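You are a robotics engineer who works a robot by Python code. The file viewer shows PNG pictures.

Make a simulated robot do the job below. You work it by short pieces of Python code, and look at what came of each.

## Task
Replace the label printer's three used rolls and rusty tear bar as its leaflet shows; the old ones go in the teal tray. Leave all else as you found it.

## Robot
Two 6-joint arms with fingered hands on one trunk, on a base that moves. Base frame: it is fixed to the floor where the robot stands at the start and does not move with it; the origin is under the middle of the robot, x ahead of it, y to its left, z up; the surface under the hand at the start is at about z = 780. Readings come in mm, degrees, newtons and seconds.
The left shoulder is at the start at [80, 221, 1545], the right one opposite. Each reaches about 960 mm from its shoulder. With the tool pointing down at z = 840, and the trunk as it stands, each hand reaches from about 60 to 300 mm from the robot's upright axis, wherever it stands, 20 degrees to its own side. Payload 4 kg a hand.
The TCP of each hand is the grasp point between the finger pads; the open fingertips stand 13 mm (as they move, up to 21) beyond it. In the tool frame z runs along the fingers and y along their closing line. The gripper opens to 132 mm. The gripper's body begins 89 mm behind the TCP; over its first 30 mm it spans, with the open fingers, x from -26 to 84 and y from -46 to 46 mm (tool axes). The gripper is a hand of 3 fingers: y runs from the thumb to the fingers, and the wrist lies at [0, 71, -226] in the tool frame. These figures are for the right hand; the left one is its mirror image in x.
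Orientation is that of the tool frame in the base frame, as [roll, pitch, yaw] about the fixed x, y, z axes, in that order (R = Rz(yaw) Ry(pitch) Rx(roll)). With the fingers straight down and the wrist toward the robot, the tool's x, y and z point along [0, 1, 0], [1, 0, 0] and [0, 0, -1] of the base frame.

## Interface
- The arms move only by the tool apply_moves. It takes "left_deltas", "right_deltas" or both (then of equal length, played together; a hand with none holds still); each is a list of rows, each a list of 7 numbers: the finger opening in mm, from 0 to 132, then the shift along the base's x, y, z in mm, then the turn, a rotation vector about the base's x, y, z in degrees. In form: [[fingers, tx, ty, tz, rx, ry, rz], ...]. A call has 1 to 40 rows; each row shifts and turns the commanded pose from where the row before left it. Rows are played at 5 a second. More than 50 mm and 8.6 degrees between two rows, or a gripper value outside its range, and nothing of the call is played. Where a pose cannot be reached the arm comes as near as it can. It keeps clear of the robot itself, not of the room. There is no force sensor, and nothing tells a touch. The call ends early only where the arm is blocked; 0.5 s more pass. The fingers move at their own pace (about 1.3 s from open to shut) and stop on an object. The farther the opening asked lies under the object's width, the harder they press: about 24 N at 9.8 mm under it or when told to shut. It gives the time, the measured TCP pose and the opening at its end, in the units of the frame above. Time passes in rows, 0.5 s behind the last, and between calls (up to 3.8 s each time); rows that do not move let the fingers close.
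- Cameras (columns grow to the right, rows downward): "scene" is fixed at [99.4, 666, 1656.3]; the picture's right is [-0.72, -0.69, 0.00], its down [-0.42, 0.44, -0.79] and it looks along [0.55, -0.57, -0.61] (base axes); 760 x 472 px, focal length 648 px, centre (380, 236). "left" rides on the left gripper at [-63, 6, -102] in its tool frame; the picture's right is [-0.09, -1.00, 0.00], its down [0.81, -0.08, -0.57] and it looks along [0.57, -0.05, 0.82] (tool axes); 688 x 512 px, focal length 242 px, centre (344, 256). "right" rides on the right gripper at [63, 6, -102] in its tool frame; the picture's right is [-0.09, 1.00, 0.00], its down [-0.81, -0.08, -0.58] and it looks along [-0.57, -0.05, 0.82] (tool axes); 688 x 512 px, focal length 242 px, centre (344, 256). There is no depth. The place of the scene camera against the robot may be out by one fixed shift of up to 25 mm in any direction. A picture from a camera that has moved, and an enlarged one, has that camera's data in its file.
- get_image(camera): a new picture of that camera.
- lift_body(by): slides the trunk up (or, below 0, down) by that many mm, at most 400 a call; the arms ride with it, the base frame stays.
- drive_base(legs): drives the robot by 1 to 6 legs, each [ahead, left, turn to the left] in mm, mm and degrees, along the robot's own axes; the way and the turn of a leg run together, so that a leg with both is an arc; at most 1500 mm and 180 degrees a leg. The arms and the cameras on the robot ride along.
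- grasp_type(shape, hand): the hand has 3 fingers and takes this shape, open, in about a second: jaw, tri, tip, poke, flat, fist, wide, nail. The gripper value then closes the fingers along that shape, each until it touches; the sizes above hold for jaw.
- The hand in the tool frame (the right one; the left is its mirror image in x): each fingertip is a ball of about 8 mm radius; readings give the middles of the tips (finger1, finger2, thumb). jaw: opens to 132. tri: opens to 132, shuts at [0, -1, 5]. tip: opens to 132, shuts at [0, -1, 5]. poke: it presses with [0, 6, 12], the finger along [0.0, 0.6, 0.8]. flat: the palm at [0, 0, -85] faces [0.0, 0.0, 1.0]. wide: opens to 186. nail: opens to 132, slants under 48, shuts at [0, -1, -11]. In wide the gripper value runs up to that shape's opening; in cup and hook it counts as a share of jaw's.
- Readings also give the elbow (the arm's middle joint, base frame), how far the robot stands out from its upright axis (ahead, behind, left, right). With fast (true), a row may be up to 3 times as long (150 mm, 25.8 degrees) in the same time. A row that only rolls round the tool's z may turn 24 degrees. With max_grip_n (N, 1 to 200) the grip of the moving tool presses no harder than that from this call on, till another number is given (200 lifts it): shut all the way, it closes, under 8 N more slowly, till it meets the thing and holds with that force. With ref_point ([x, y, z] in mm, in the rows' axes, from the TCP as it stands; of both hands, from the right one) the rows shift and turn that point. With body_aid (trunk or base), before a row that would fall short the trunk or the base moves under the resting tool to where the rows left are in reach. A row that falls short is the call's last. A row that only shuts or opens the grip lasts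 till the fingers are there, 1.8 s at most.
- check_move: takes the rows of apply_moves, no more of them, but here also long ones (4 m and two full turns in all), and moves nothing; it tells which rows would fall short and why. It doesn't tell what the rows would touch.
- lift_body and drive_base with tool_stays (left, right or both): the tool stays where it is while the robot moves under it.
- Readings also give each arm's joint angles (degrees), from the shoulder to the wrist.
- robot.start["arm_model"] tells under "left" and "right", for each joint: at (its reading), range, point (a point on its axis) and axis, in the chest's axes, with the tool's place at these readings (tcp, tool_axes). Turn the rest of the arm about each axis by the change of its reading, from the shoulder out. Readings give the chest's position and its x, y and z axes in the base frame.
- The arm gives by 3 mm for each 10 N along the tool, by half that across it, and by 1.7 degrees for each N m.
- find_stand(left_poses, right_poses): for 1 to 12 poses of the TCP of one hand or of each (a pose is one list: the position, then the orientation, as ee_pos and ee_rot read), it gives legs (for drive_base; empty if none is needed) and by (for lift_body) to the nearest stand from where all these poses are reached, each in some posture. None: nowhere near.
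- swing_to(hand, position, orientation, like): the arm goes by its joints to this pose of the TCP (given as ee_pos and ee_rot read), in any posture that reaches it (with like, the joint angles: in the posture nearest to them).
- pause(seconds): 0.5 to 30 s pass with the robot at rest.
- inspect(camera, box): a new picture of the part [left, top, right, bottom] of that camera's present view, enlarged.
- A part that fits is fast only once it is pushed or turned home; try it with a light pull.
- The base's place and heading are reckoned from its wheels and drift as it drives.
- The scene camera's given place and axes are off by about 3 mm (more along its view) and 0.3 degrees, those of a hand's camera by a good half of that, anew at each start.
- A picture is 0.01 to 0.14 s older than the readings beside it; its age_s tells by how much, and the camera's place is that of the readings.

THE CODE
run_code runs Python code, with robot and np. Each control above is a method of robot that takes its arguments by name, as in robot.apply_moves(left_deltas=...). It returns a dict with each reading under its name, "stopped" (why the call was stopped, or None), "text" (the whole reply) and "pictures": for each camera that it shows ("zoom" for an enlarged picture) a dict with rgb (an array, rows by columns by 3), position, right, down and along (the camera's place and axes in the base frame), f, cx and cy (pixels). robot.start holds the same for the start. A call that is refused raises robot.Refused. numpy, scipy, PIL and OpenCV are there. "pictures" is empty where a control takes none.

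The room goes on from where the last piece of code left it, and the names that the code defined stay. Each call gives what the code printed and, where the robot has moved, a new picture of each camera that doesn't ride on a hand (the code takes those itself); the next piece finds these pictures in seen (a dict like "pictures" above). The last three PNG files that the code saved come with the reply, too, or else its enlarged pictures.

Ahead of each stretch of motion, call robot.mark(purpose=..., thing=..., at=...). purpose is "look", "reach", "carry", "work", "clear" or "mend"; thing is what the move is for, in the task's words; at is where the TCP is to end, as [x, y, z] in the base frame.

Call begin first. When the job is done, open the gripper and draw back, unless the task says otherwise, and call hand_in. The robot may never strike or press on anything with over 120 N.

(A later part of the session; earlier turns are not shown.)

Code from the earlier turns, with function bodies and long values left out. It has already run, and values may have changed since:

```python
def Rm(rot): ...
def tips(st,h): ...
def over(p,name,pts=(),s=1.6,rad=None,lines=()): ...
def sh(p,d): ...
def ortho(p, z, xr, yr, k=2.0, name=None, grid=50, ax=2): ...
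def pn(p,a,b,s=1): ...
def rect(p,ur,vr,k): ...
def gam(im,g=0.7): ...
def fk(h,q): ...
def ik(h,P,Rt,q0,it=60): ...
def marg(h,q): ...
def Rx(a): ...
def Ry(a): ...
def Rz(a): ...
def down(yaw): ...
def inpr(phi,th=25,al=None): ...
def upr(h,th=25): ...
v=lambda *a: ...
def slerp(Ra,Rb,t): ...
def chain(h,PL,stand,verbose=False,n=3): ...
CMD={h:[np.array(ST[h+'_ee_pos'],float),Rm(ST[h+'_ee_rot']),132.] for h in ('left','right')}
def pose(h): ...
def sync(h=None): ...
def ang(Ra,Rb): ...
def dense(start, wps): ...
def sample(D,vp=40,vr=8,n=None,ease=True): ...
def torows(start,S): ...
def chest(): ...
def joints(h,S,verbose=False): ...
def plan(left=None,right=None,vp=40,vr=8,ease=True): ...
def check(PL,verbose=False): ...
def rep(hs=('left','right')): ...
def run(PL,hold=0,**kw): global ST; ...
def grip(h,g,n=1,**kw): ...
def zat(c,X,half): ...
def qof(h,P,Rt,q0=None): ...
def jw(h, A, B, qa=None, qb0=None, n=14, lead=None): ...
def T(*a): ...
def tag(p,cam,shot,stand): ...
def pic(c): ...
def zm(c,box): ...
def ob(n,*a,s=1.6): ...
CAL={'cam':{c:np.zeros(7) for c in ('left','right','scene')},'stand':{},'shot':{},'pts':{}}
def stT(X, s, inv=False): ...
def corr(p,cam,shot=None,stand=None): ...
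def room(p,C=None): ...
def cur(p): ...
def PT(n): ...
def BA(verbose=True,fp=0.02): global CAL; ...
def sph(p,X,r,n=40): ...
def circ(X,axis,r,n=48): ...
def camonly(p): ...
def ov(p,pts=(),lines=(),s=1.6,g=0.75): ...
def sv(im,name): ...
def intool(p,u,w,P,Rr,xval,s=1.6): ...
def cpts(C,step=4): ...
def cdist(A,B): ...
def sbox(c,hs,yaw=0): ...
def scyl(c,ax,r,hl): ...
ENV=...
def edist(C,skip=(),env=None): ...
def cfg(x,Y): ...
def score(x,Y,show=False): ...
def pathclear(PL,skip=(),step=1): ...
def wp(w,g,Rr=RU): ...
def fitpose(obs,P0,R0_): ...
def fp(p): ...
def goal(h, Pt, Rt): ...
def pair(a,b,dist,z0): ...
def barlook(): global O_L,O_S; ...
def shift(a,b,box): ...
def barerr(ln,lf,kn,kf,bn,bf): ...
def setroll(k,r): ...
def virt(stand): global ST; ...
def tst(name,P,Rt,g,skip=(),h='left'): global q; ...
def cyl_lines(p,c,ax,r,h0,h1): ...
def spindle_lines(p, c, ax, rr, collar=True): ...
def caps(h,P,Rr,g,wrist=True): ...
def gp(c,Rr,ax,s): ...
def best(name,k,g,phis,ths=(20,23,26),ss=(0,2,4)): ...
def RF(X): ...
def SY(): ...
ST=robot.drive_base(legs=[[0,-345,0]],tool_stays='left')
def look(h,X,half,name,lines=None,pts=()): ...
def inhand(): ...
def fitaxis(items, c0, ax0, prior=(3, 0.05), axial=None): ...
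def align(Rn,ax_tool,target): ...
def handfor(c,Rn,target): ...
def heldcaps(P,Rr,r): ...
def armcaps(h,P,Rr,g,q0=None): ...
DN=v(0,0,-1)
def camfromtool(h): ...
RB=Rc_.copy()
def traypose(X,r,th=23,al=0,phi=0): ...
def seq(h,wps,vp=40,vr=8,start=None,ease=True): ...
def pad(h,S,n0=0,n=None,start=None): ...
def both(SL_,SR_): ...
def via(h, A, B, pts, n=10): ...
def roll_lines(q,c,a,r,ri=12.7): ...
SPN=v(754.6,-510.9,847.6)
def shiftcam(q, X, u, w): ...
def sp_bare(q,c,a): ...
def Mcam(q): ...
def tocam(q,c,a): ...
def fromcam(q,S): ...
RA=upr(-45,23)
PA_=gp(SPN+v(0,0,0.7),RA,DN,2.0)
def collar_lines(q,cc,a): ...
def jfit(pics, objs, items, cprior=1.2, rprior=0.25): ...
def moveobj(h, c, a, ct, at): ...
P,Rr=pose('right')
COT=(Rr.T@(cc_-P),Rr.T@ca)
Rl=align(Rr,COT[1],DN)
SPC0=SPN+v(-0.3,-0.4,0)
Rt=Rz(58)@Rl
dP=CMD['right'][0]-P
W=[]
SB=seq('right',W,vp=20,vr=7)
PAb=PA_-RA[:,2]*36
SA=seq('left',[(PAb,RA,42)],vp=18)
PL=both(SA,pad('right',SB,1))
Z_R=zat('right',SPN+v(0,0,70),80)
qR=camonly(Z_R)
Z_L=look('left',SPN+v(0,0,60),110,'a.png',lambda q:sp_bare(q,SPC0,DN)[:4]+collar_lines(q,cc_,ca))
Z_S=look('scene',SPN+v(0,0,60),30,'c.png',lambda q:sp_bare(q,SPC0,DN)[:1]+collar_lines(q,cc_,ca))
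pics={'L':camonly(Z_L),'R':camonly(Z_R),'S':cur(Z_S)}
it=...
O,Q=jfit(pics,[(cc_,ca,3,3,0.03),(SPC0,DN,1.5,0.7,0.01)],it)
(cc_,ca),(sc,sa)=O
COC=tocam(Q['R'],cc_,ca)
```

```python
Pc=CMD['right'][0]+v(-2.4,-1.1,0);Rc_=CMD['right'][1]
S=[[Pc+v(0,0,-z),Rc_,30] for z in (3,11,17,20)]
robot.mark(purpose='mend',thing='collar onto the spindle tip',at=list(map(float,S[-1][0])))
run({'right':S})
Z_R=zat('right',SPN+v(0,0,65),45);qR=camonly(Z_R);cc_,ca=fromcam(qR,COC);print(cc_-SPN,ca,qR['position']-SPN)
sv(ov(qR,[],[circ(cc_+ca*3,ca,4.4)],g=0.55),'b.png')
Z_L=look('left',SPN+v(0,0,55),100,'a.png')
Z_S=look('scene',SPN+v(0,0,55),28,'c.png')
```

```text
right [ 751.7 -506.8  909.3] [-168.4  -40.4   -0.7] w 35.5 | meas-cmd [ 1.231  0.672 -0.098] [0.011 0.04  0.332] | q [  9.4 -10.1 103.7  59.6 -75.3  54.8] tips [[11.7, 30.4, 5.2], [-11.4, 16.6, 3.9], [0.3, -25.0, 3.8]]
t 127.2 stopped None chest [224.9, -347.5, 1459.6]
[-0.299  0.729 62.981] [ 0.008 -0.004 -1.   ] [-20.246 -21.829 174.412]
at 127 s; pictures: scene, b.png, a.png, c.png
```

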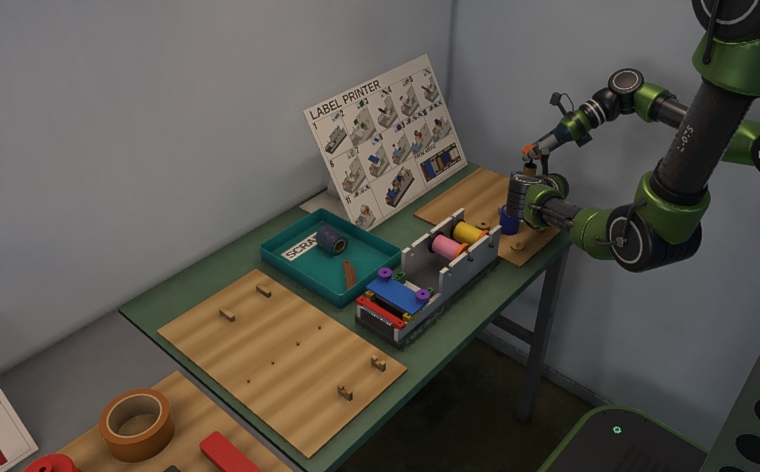

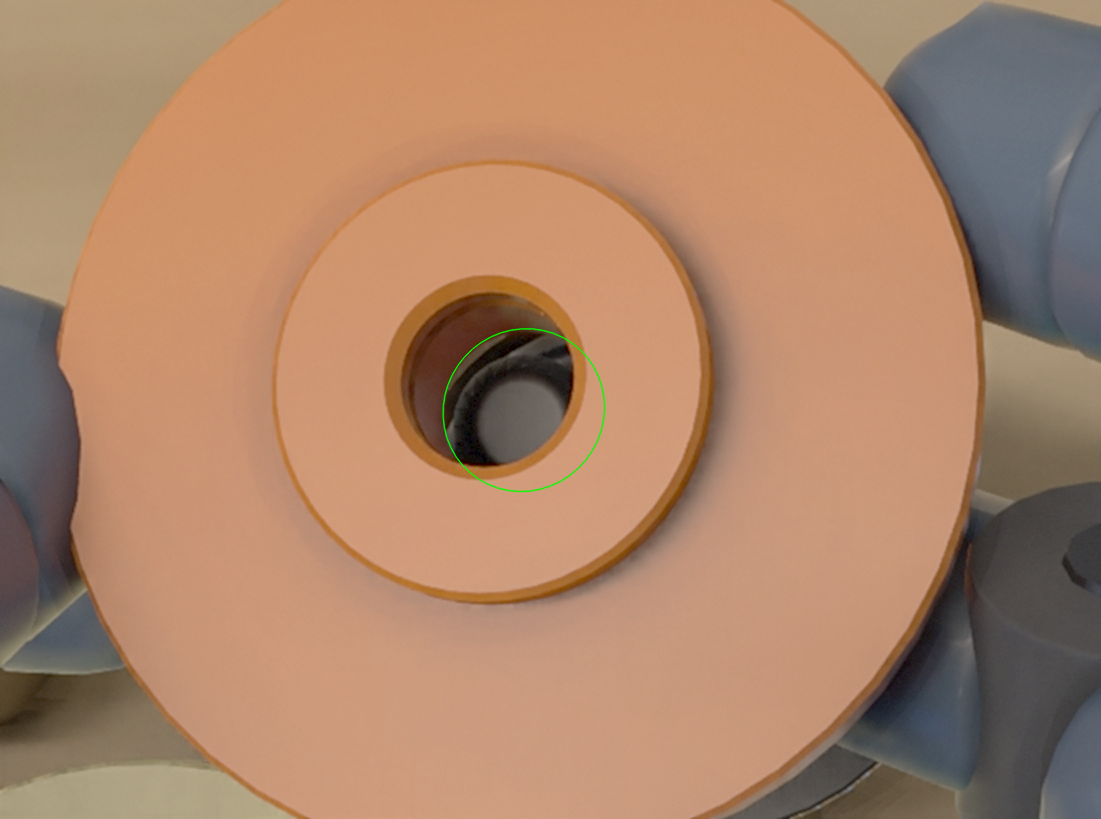

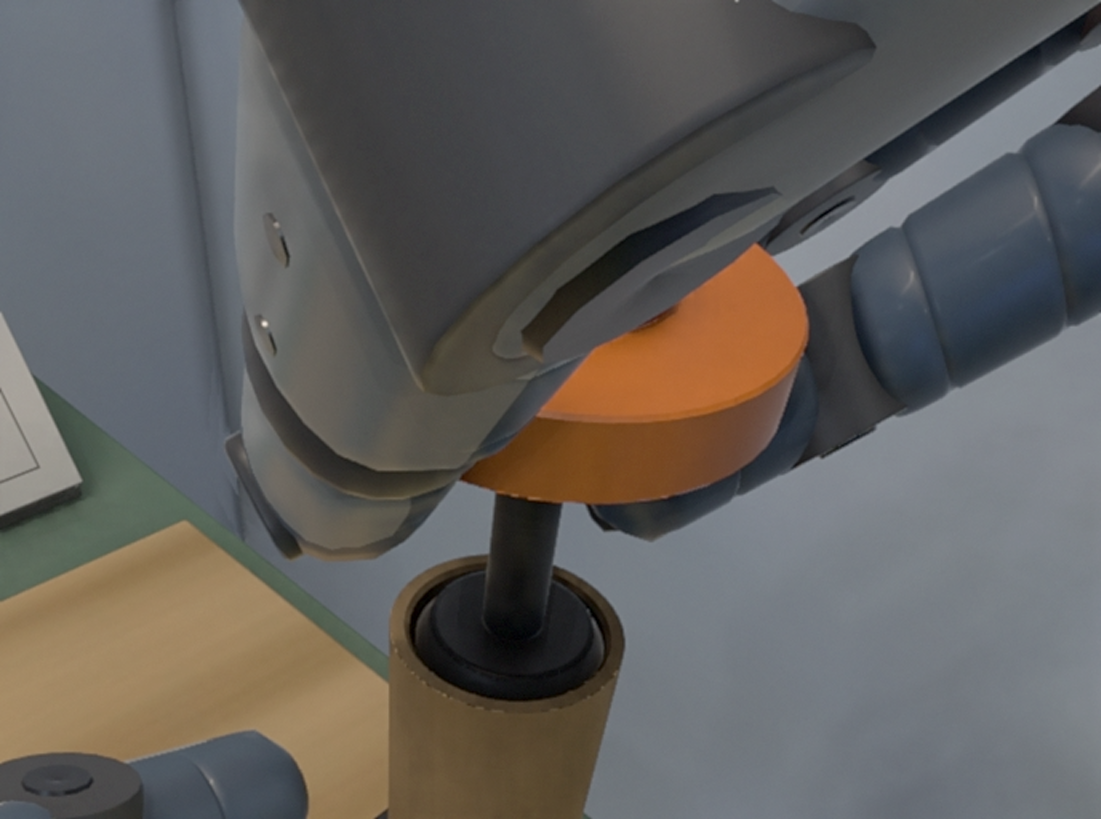

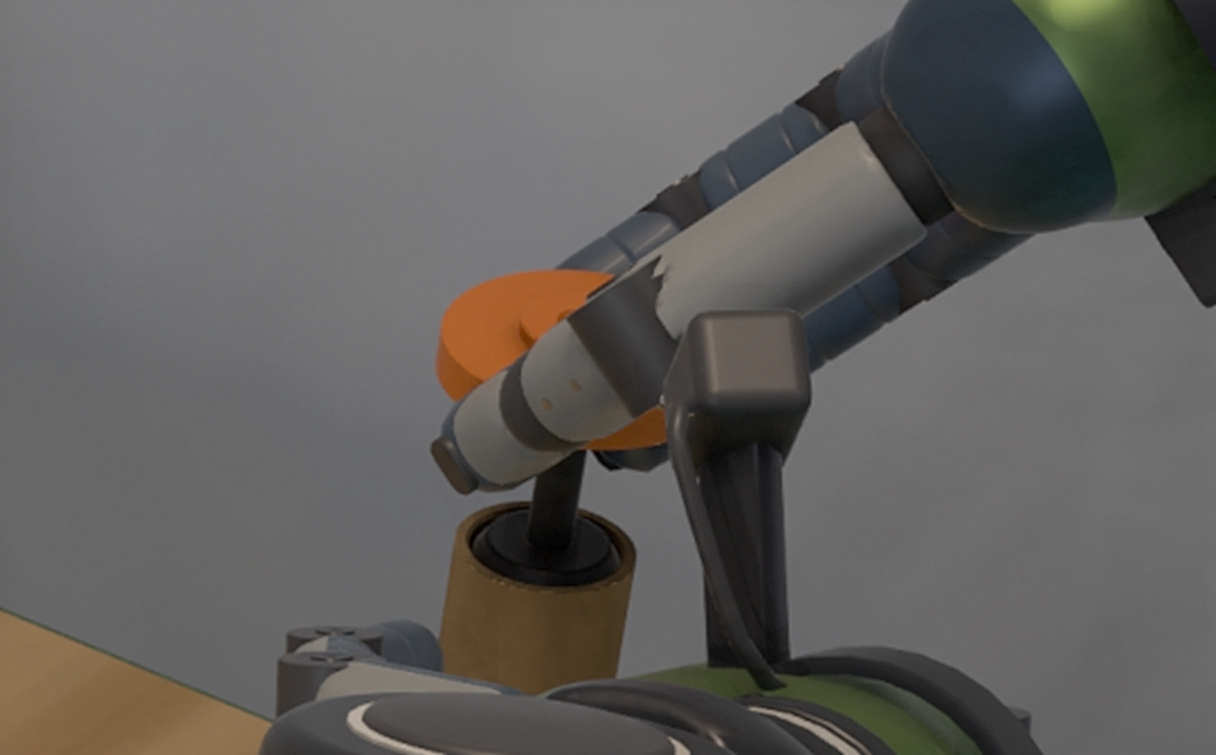

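```python
Pc=CMD['right'][0]+v(0,0.8,0);Rc_=CMD['right'][1]
S=[[Pc+v(0,0,-z),Rc_,30] for z in (1,3.5,6.5,9.5)]
robot.mark(purpose='mend',thing='collar onto the spindle tip',at=list(map(float,S[-1][0])))
run({'right':S})
Z_R=zat('right',SPN+v(0,0,55),55);qR=camonly(Z_R);cc_,ca=fromcam(qR,COC);print(cc_-SPN,ca,qR['position']-SPN)
sv(ov(qR,[],collar_lines(qR,cc_,ca),g=0.55),'b.png')
Z_L=look('left',SPN+v(0,0,45),100,'a.png')
Z_S=look('scene',SPN+v(0,0,55),28,'c.png')
```

```text
right [ 749.3 -505.9  901. ] [-168.4  -40.4   -0.7] w 35.5 | meas-cmd [-1.169  0.772  1.102] [0.011 0.04  0.332] | q [  9.4 -10.3 102.5  59.9 -74.6  53.6] tips [[11.7, 30.4, 5.2], [-11.4, 16.6, 3.9], [0.3, -25.0, 3.8]]
t 128.5 stopped None chest [224.9, -347.5, 1459.6]
[-2.606  0.642 55.172] [ 0.008 -0.004 -1.   ] [-22.545 -21.931 166.612]
at 129 s; pictures: scene, b.png, a.png, c.png
```

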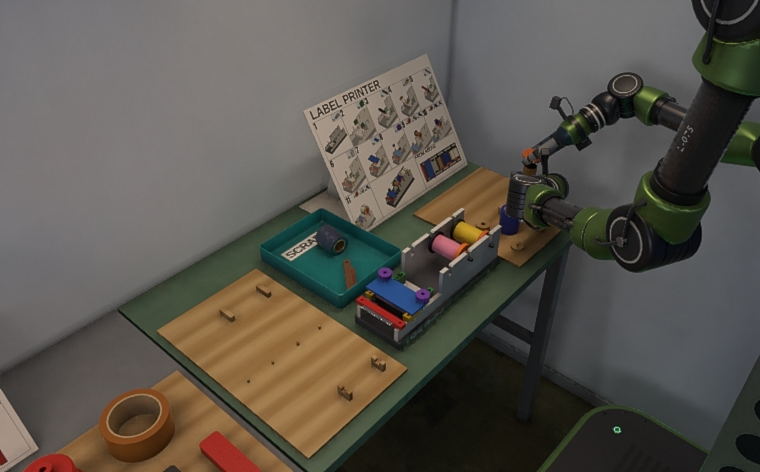

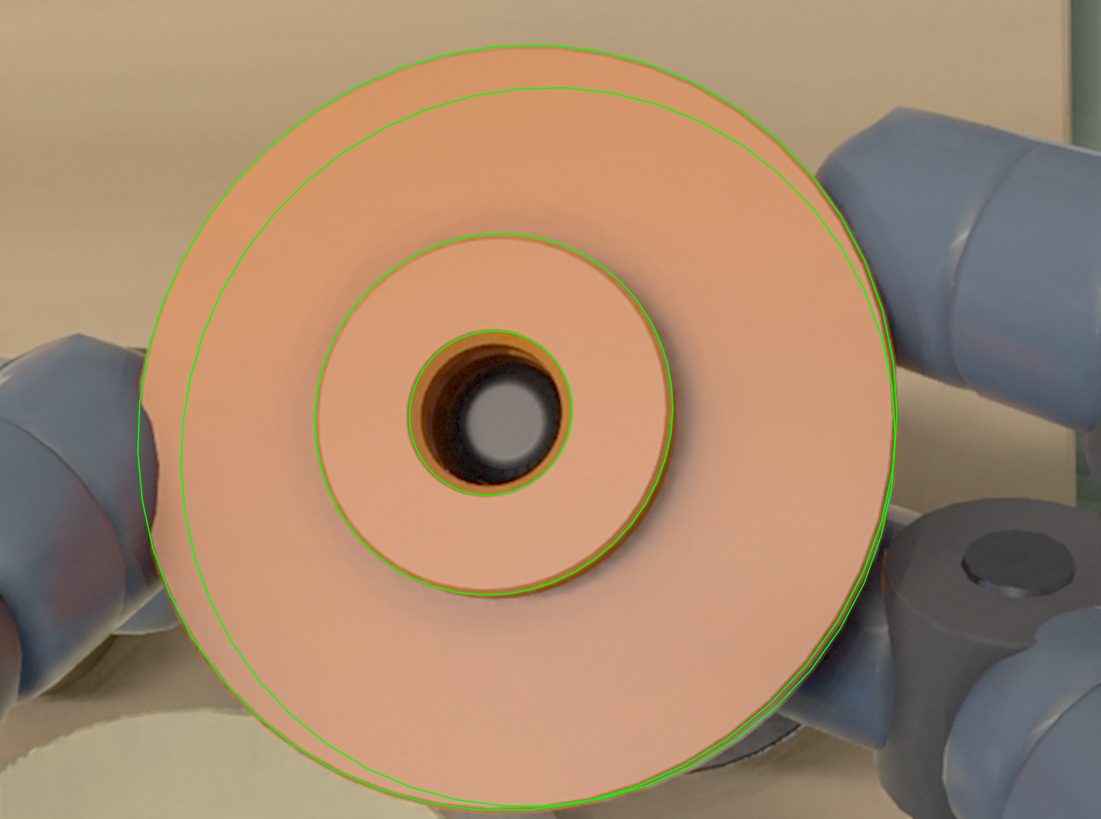

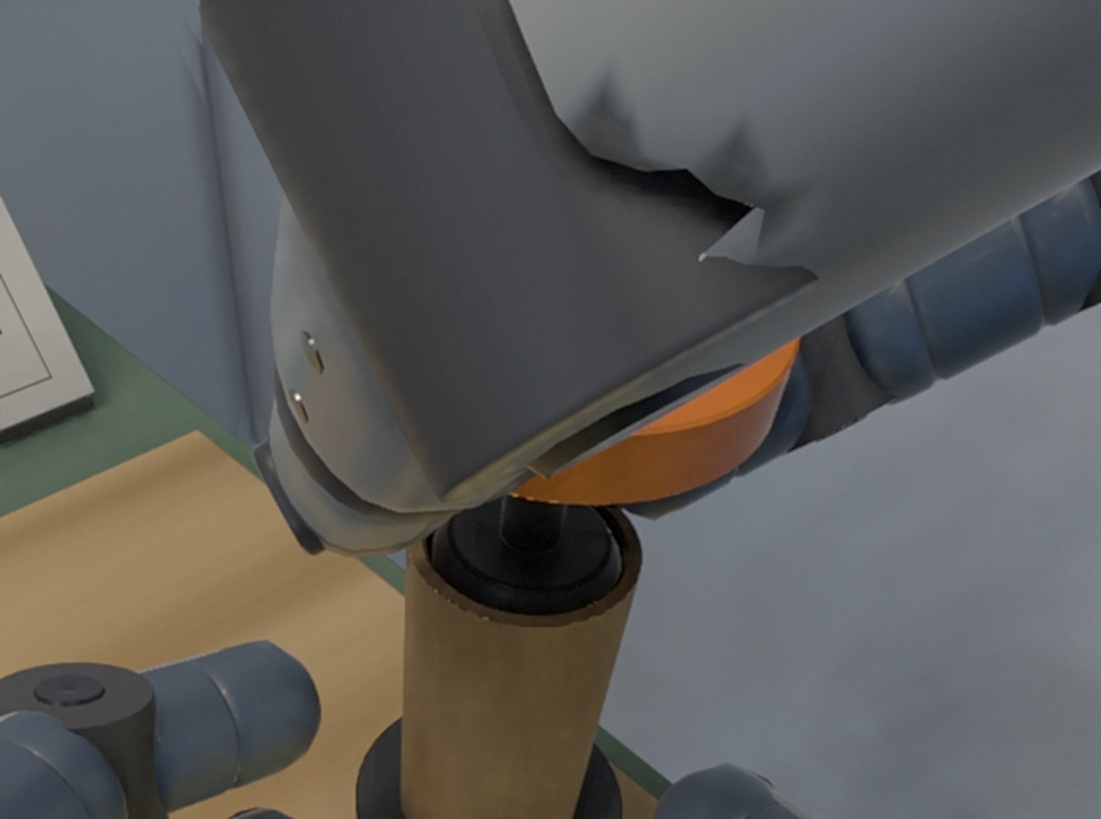

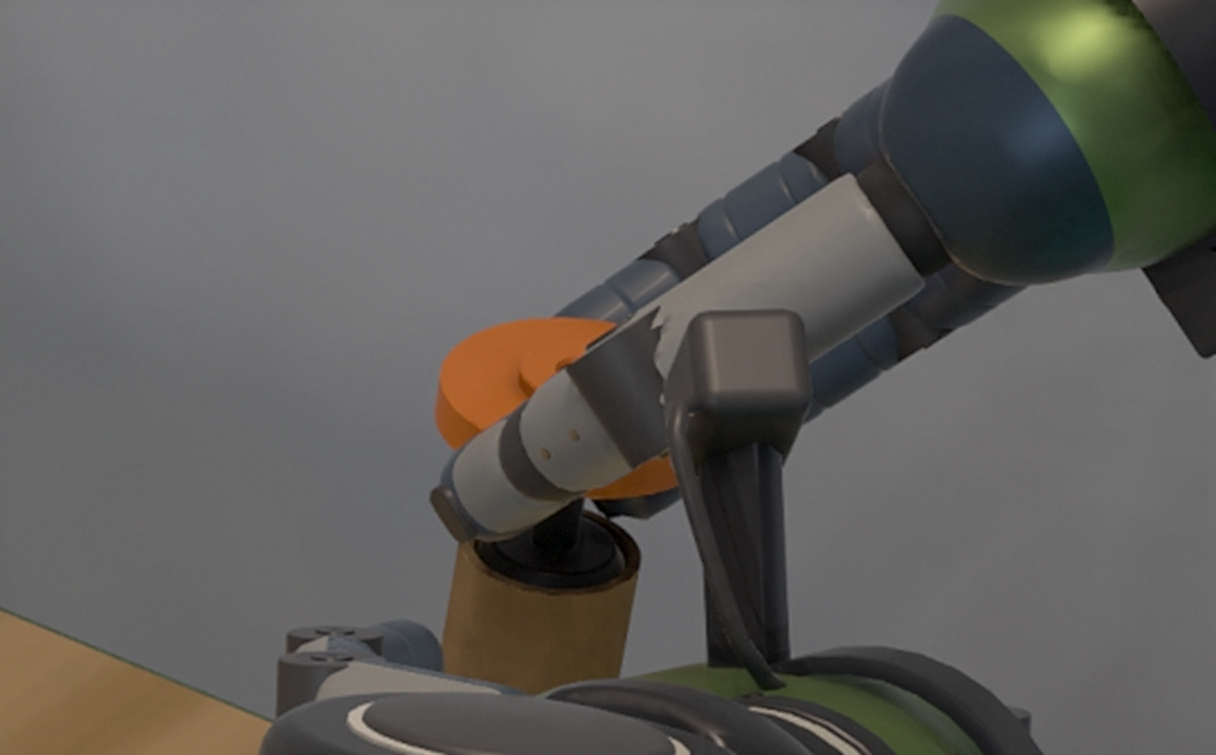

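```python
Pc=CMD['right'][0]+v(0,0,-2.5);Rc_=CMD['right'][1]
pathclear({'right':[[Pc,Rc_,62]],'left':[CMD['left']]})
robot.mark(purpose='mend',thing='collar let down the spindle',at=list(map(float,Pc)))
run({'right':[[Pc,Rc_,30],[Pc,Rc_,30],[Pc,Rc_,62]]})
Z_R=zat('right',SPN+v(0,0,40),85);qR=camonly(Z_R)
sv(ov(qR,[],collar_lines(qR,SPN+v(0,0,32.75),DN)),'b.png')
Z_L=look('left',SPN+v(0,0,35),100,'a.png')
Z_S=look('scene',SPN+v(0,0,45),28,'c.png')
```

```text
{'left': (8.2, 'white', 'fa_dist', 0), 'right': (10.5, 'spindle', 'fb_dist', 0), 'arms': (np.float64(9.1), 'fb_dip', 'th_dist', 0)}
right [ 749.  -505.6  897.8] [-168.4  -40.4   -0.7] w 62.4 | meas-cmd [-1.469  1.072  0.402] [0.011 0.04  0.332] | q [  9.3 -10.3 102.1  60.  -74.3  53.3] tips [[12.4, 40.3, 4.5], [-12.6, 38.5, 6.7], [-0.7, -40.6, 3.8]]
t 130.5 stopped None chest [224.8, -347.5, 1459.6]
at 131 s; pictures: scene, b.png, a.png, c.png
```

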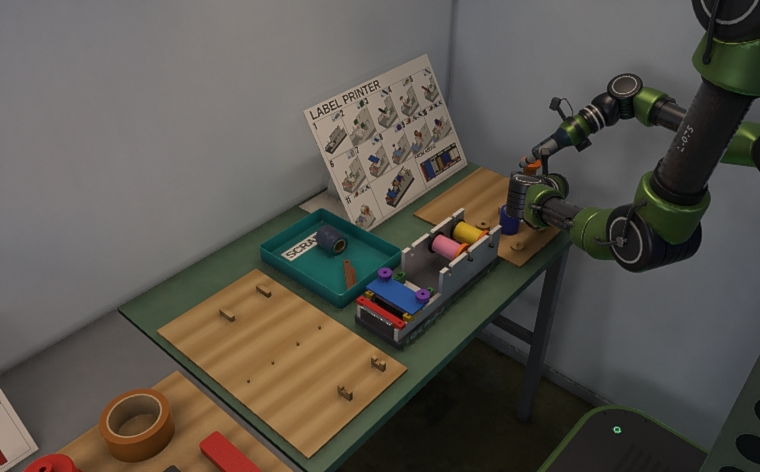

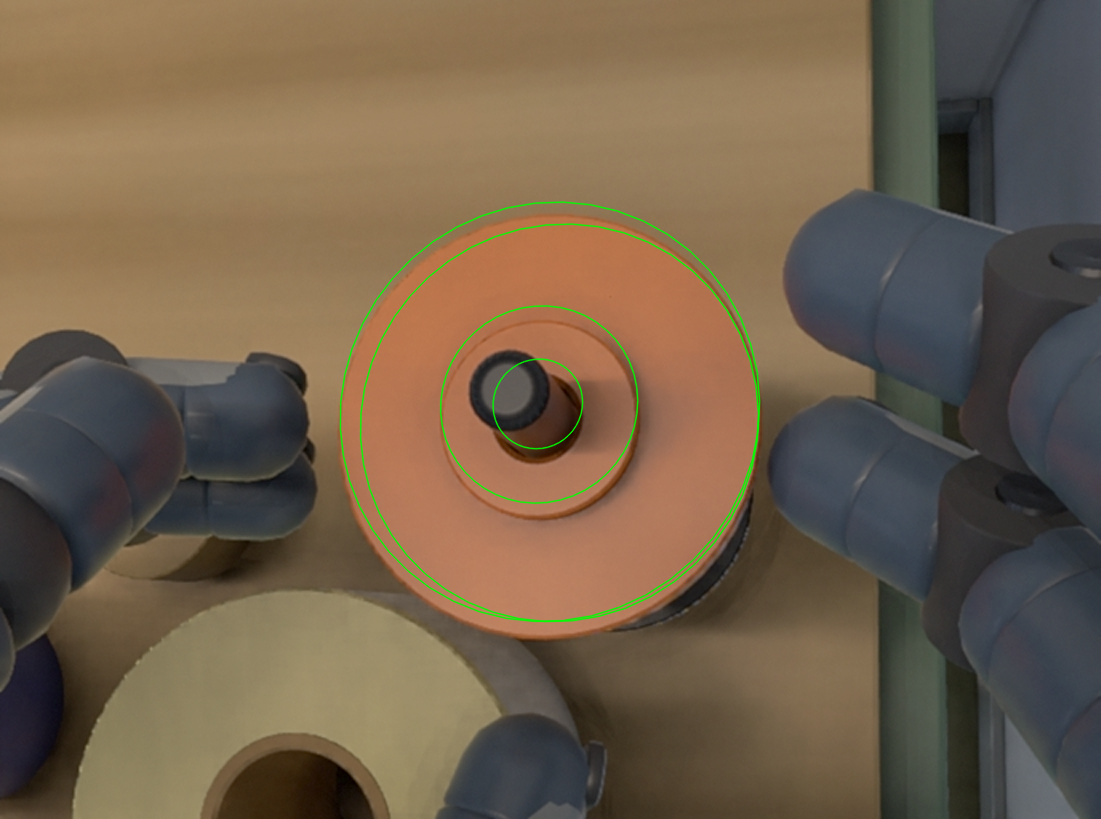

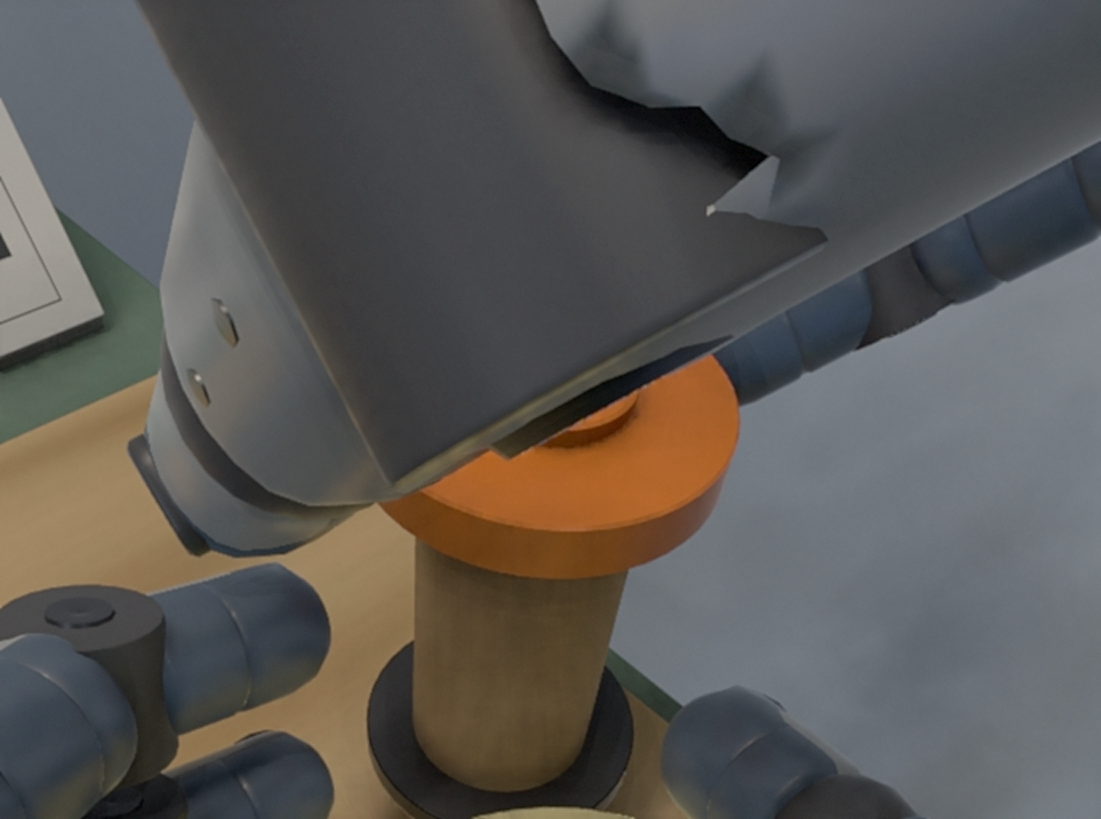

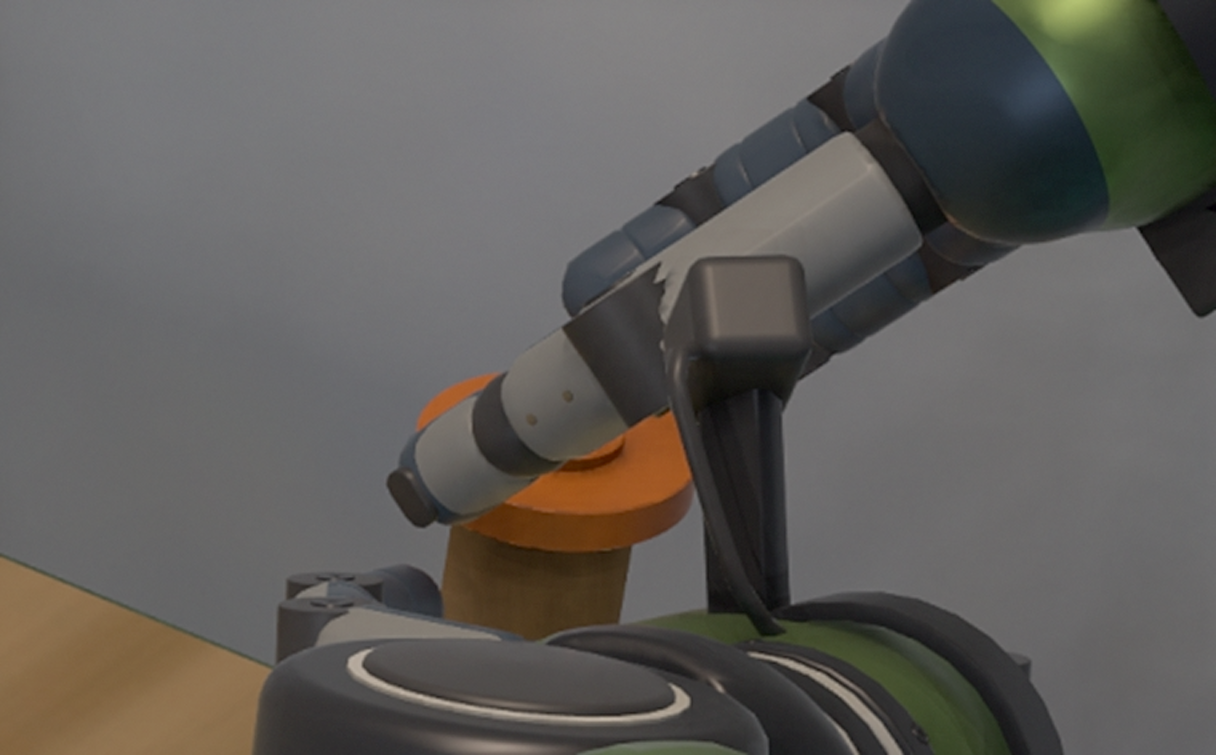

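```python
ENV['collar']=scyl(stT(SPC0+v(0,0,34),CAL['stand'][2]),v(0,0,1),24,5)
P0,R0_=CMD['right'][0],CMD['right'][1]
CH=v(757.3,-510.3,885.8)
W=[]
for t in np.linspace(0,1,11)[1:]:
    W.append((P0+(CH+v(0,0,10)-P0)*t+v(0,0,6*np.sin(np.pi*t)),slerp(R0_,RB,t),62))
SB=seq('right',W+[(CH,RB,58)],vp=20,vr=7.5)
SA=seq('left',[(PA_,RA,42)],vp=18)
PL=both(pad('left',SA,len(SB)-3),SB);check(PL);pathclear(PL);pathclear(PL,skip=('white','spindle'))
```

```text
left 12 rows; min margin 56.6 end [-27.633   9.066  59.434  82.931 -56.268   0.758]
right 12 rows; min margin 26.6 end [ -2.442   2.773  97.481  21.98  -66.66  145.005]
every row is in reach
left fingertips at the last pose, as now bent (base frame): [[779.0, -494.0, 856.0], [772.0, -488.0, 834.0], [733.0, -532.0, 845.0]]
right fingertips at the last pose, as now bent (base frame): [[731.0, -544.0, 881.0], [718.0, -523.0, 880.0], [790.0, -488.0, 882.0]]
{'left': (5.0, 'spindle', 'th_dist', 11), 'right': (1.8, 'collar', 'fb_dist', 0), 'arms': (np.float64(5.8), 'fb_dip', 'th_dist', 11)}
{'left': (6.5, 'collar', 'fb_dist', 9), 'right': (1.8, 'collar', 'fb_dist', 0), 'arms': (np.float64(5.8), 'fb_dip', 'th_dist', 11)}
at 131 s; pictures: scene
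```

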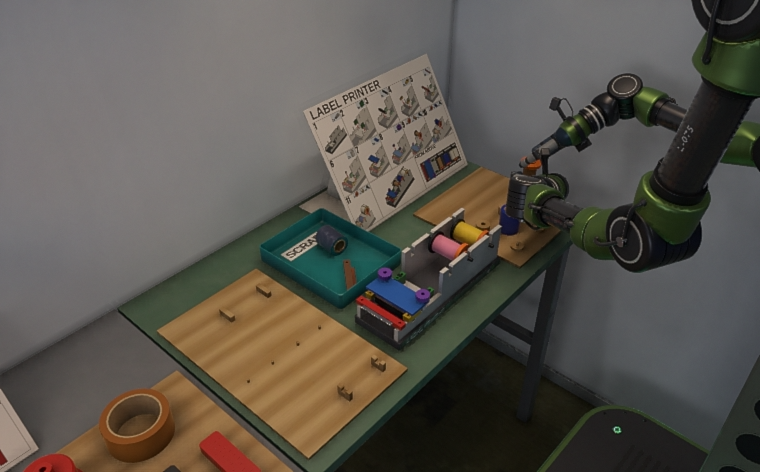

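```python
W=[]
for t in np.linspace(0,1,11)[1:]:
    W.append((P0+(CH+v(0,0,10)-P0)*t+v(0,-3,7)*np.sin(np.pi*t**0.6),slerp(R0_,RB,t),62))
SB=seq('right',W+[(CH,RB,58)],vp=20,vr=7.5)
PL=both(pad('left',SA,len(SB)-3),SB);pathclear(PL,skip=('white','spindle'))
robot.mark(purpose='mend',thing='orange collar, to press it home',at=list(map(float,CH)))
run(PL)
Z_R=zat('right',SPN+v(0,0,33),110);qR=camonly(Z_R)
sv(ov(qR,[],collar_lines(qR,SPC0+v(0,0,32.75),DN)+sp_bare(qR,SPC0,DN)[:1]),'b.png')
Z_L=look('left',SPN+v(0,0,33),130,'a.png',lambda q:collar_lines(q,SPC0+v(0,0,32.75),DN)+sp_bare(q,SPC0,DN)[:1]+sp_bare(q,SPC0,DN)[3:4])
print(tips(ST,'right')-SPC0,tips(ST,'left')-SPC0)
```

```text
{'left': (6.5, 'collar', 'fb_dist', 9), 'right': (2.8, 'collar', 'fb_dist', 0), 'arms': (np.float64(5.8), 'fb_dip', 'th_dist', 11)}
left [ 751.5 -507.4  846.7] [-179.9   66.7  134.8] w 43.1 | meas-cmd [-0.822  1.222 -0.968] [ 0.185  0.24  -0.292] | q [-27.6   8.2  60.9  82.3 -56.5   1.4] tips [[-12.1, 29.6, 4.7], [11.7, 27.2, 4.8], [-0.1, -29.5, 3.5]]
right [ 757.8 -509.8  887. ] [179.9   0.2 -54.8] w 57.2 | meas-cmd [0.5 0.5 1.2] [0.106 0.197 0.3  ] | q [ -2.3   2.2  98.5  22.2 -67.1 144.9] tips [[12.0, 37.4, 5.6], [-11.8, 35.9, 6.2], [-0.6, -38.4, 3.4]]
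t 133.5 stopped None chest [225.4, -347.5, 1459.6]
[[-20.163 -29.854  33.823]
 [-32.659  -9.54   33.304]
 [ 34.521  24.132  35.935]] [[ 24.645  18.259   8.334]
 [ 16.371  23.185 -13.563]
 [-21.477 -19.166  -2.172]]
at 134 s; pictures: scene, b.png, a.png
```

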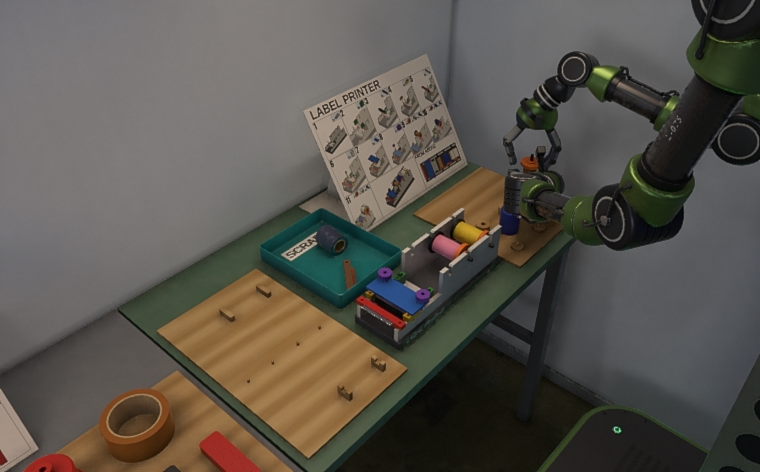

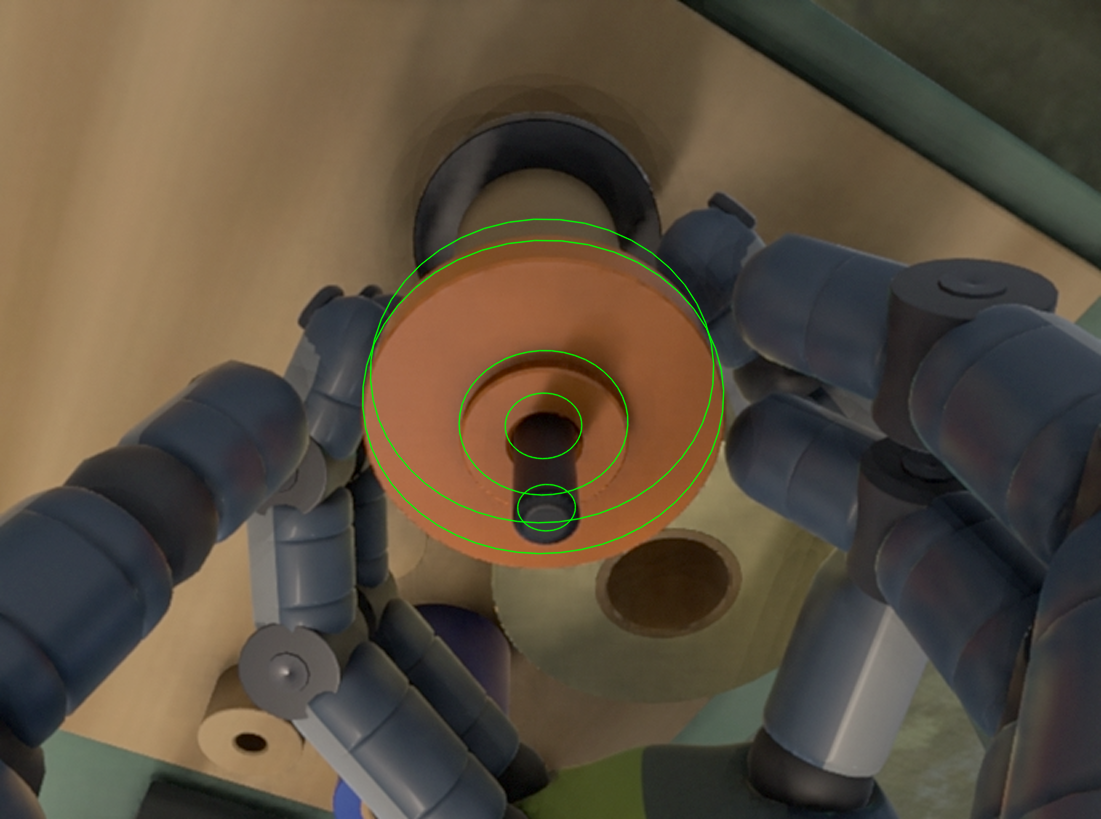

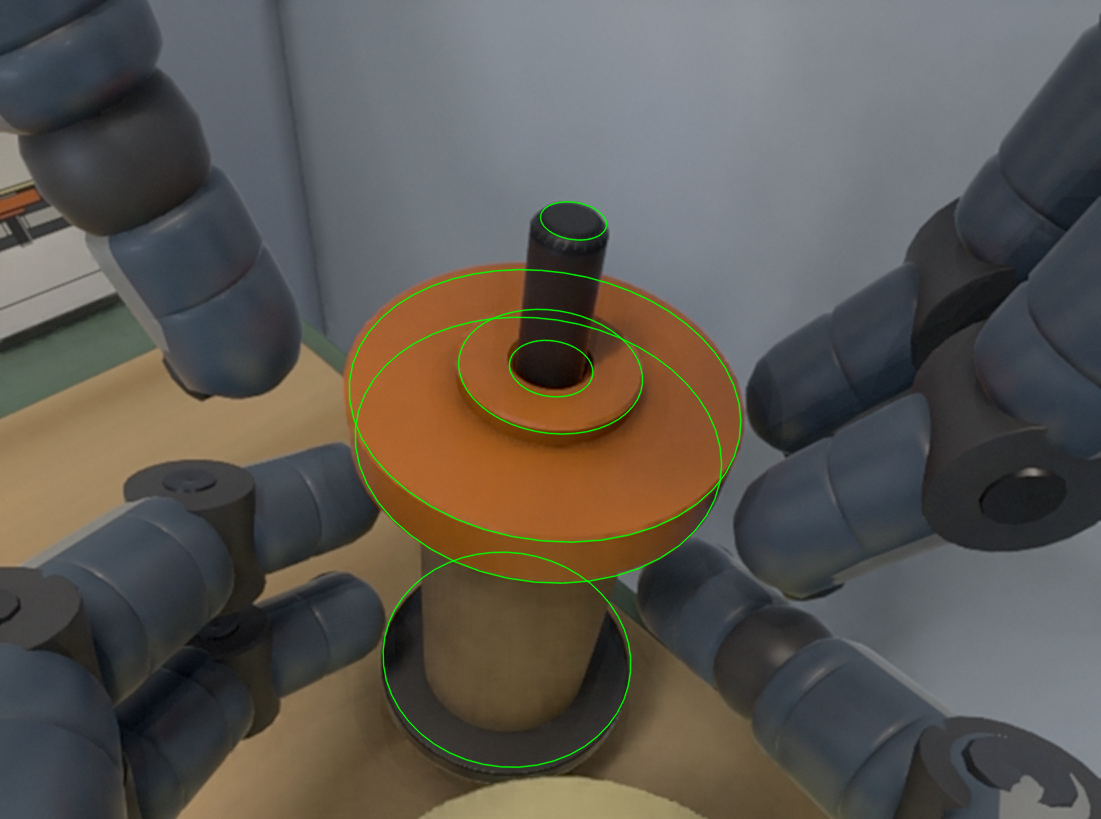

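```python
Pa,Ra=CMD['left'][0].copy(),CMD['left'][1];Pb=CMD['right'][0].copy()
robot.mark(purpose='work',thing='orange collar pressed home',at=list(map(float,Pb+v(0,0,-5.5))))
run({'left':[[Pa,Ra,20]],'right':[[Pb,RB,30]]})
Z_L0=look('left',SPN+v(0,0,33),130,'c.png')
run({'right':[[Pb+v(0,0,-z),RB,30] for z in (2,4,5.5,5.5)]})
Z_R=zat('right',SPN+v(0,0,33),110);sv(ov(Z_R),'b.png')
Z_L=look('left',SPN+v(0,0,33),130,'a.png')
```

```text
left [ 751.6 -507.5  846.5] [-179.9   66.6  134.8] w 27.7 | meas-cmd [-0.722  1.122 -1.168] [ 0.256  0.31  -0.292] | q [-27.6   8.2  60.9  82.2 -56.5   1.5] tips [[-12.2, 19.8, 4.8], [12.4, 20.0, 4.6], [0.1, -21.1, 2.9]]
right [ 757.9 -509.8  886.7] [179.9   0.2 -54.8] w 41.3 | meas-cmd [0.6 0.5 0.9] [0.106 0.197 0.3  ] | q [ -2.4   2.2  98.5  22.2 -67.1 144.9] tips [[11.9, 27.3, 5.0], [-12.1, 29.2, 5.1], [-0.1, -26.8, 3.6]]
t 134.9 stopped None chest [225.4, -348.3, 1460.1]
right [ 757.  -510.   883.9] [179.8   0.1 -54.8] w 41.3 | meas-cmd [-0.3  0.3  3.6] [-0.033  0.221  0.3  ] | q [ -2.4   2.2  97.9  22.2 -66.6 144.7] tips [[11.9, 27.3, 5.0], [-12.1, 29.2, 5.1], [-0.1, -26.8, 3.6]]
t 135.9 stopped None chest [224.6, -349.5, 1460.0]
at 136 s; pictures: scene, c.png, b.png, a.png
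```

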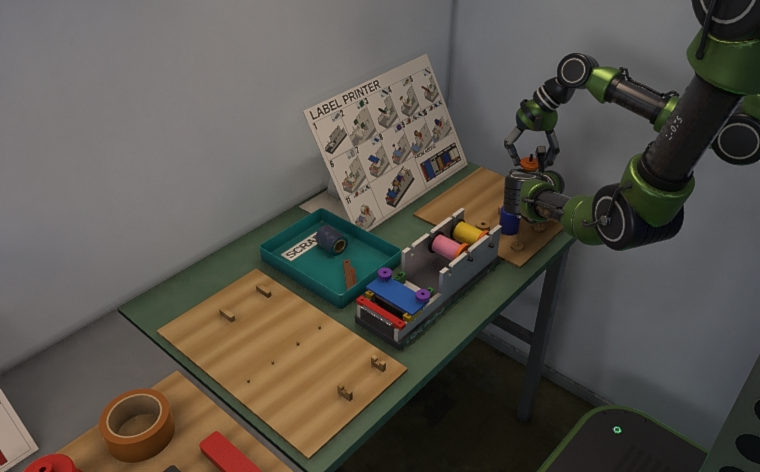

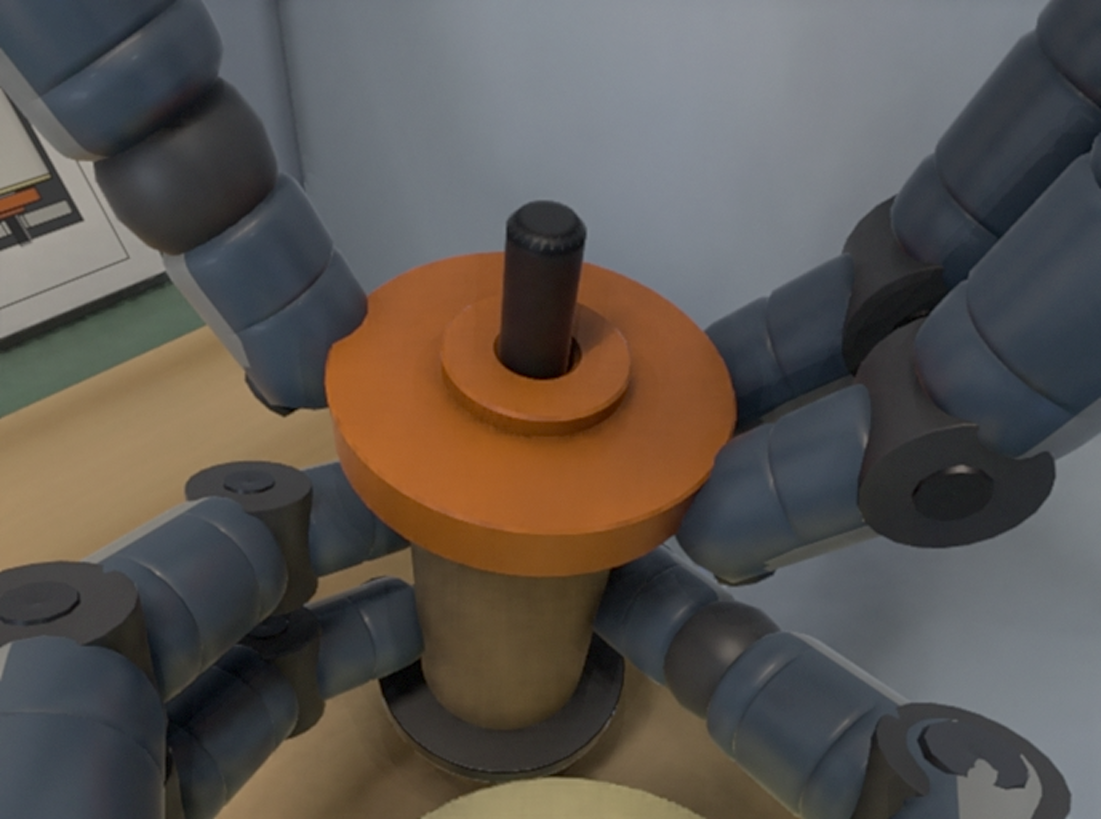

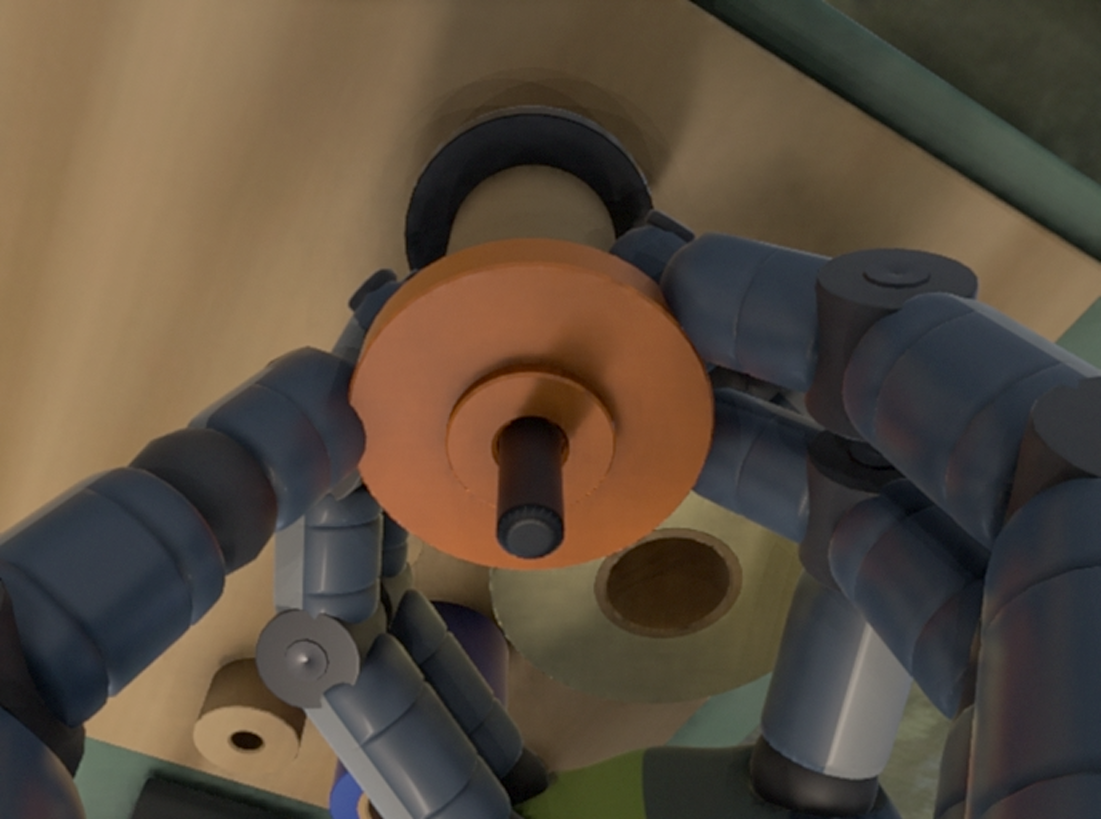

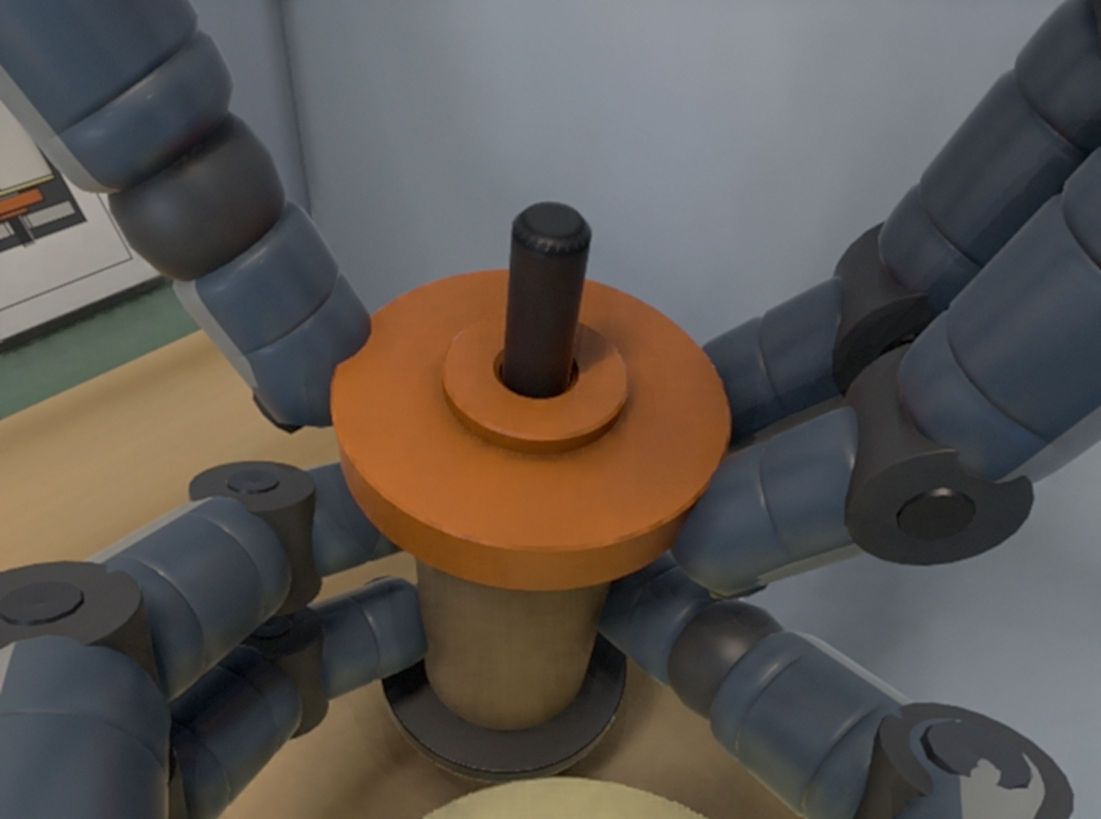

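```python
robot.mark(purpose='work',thing='orange collar, light pull',at=list(map(float,Pb+v(0,0,1.0))))
run({'right':[[Pb+v(0,0,z),RB,30] for z in (-2,1.0)]})
Z_L=look('left',SPN+v(0,0,33),130,'a.png')
```

```text
right [ 756.5 -510.5  886. ] [179.8   0.2 -54.9] w 41.3 | meas-cmd [-0.8 -0.2 -0.8] [0.049 0.279 0.2  ] | q [ -2.4   2.2  98.5  22.  -67.2 145. ] tips [[11.9, 27.3, 5.0], [-12.1, 29.2, 5.1], [0.2, -28.0, 3.7]]
t 136.7 stopped None chest [225.1, -347.8, 1460.2]
at 137 s; pictures: scene, a.png
```

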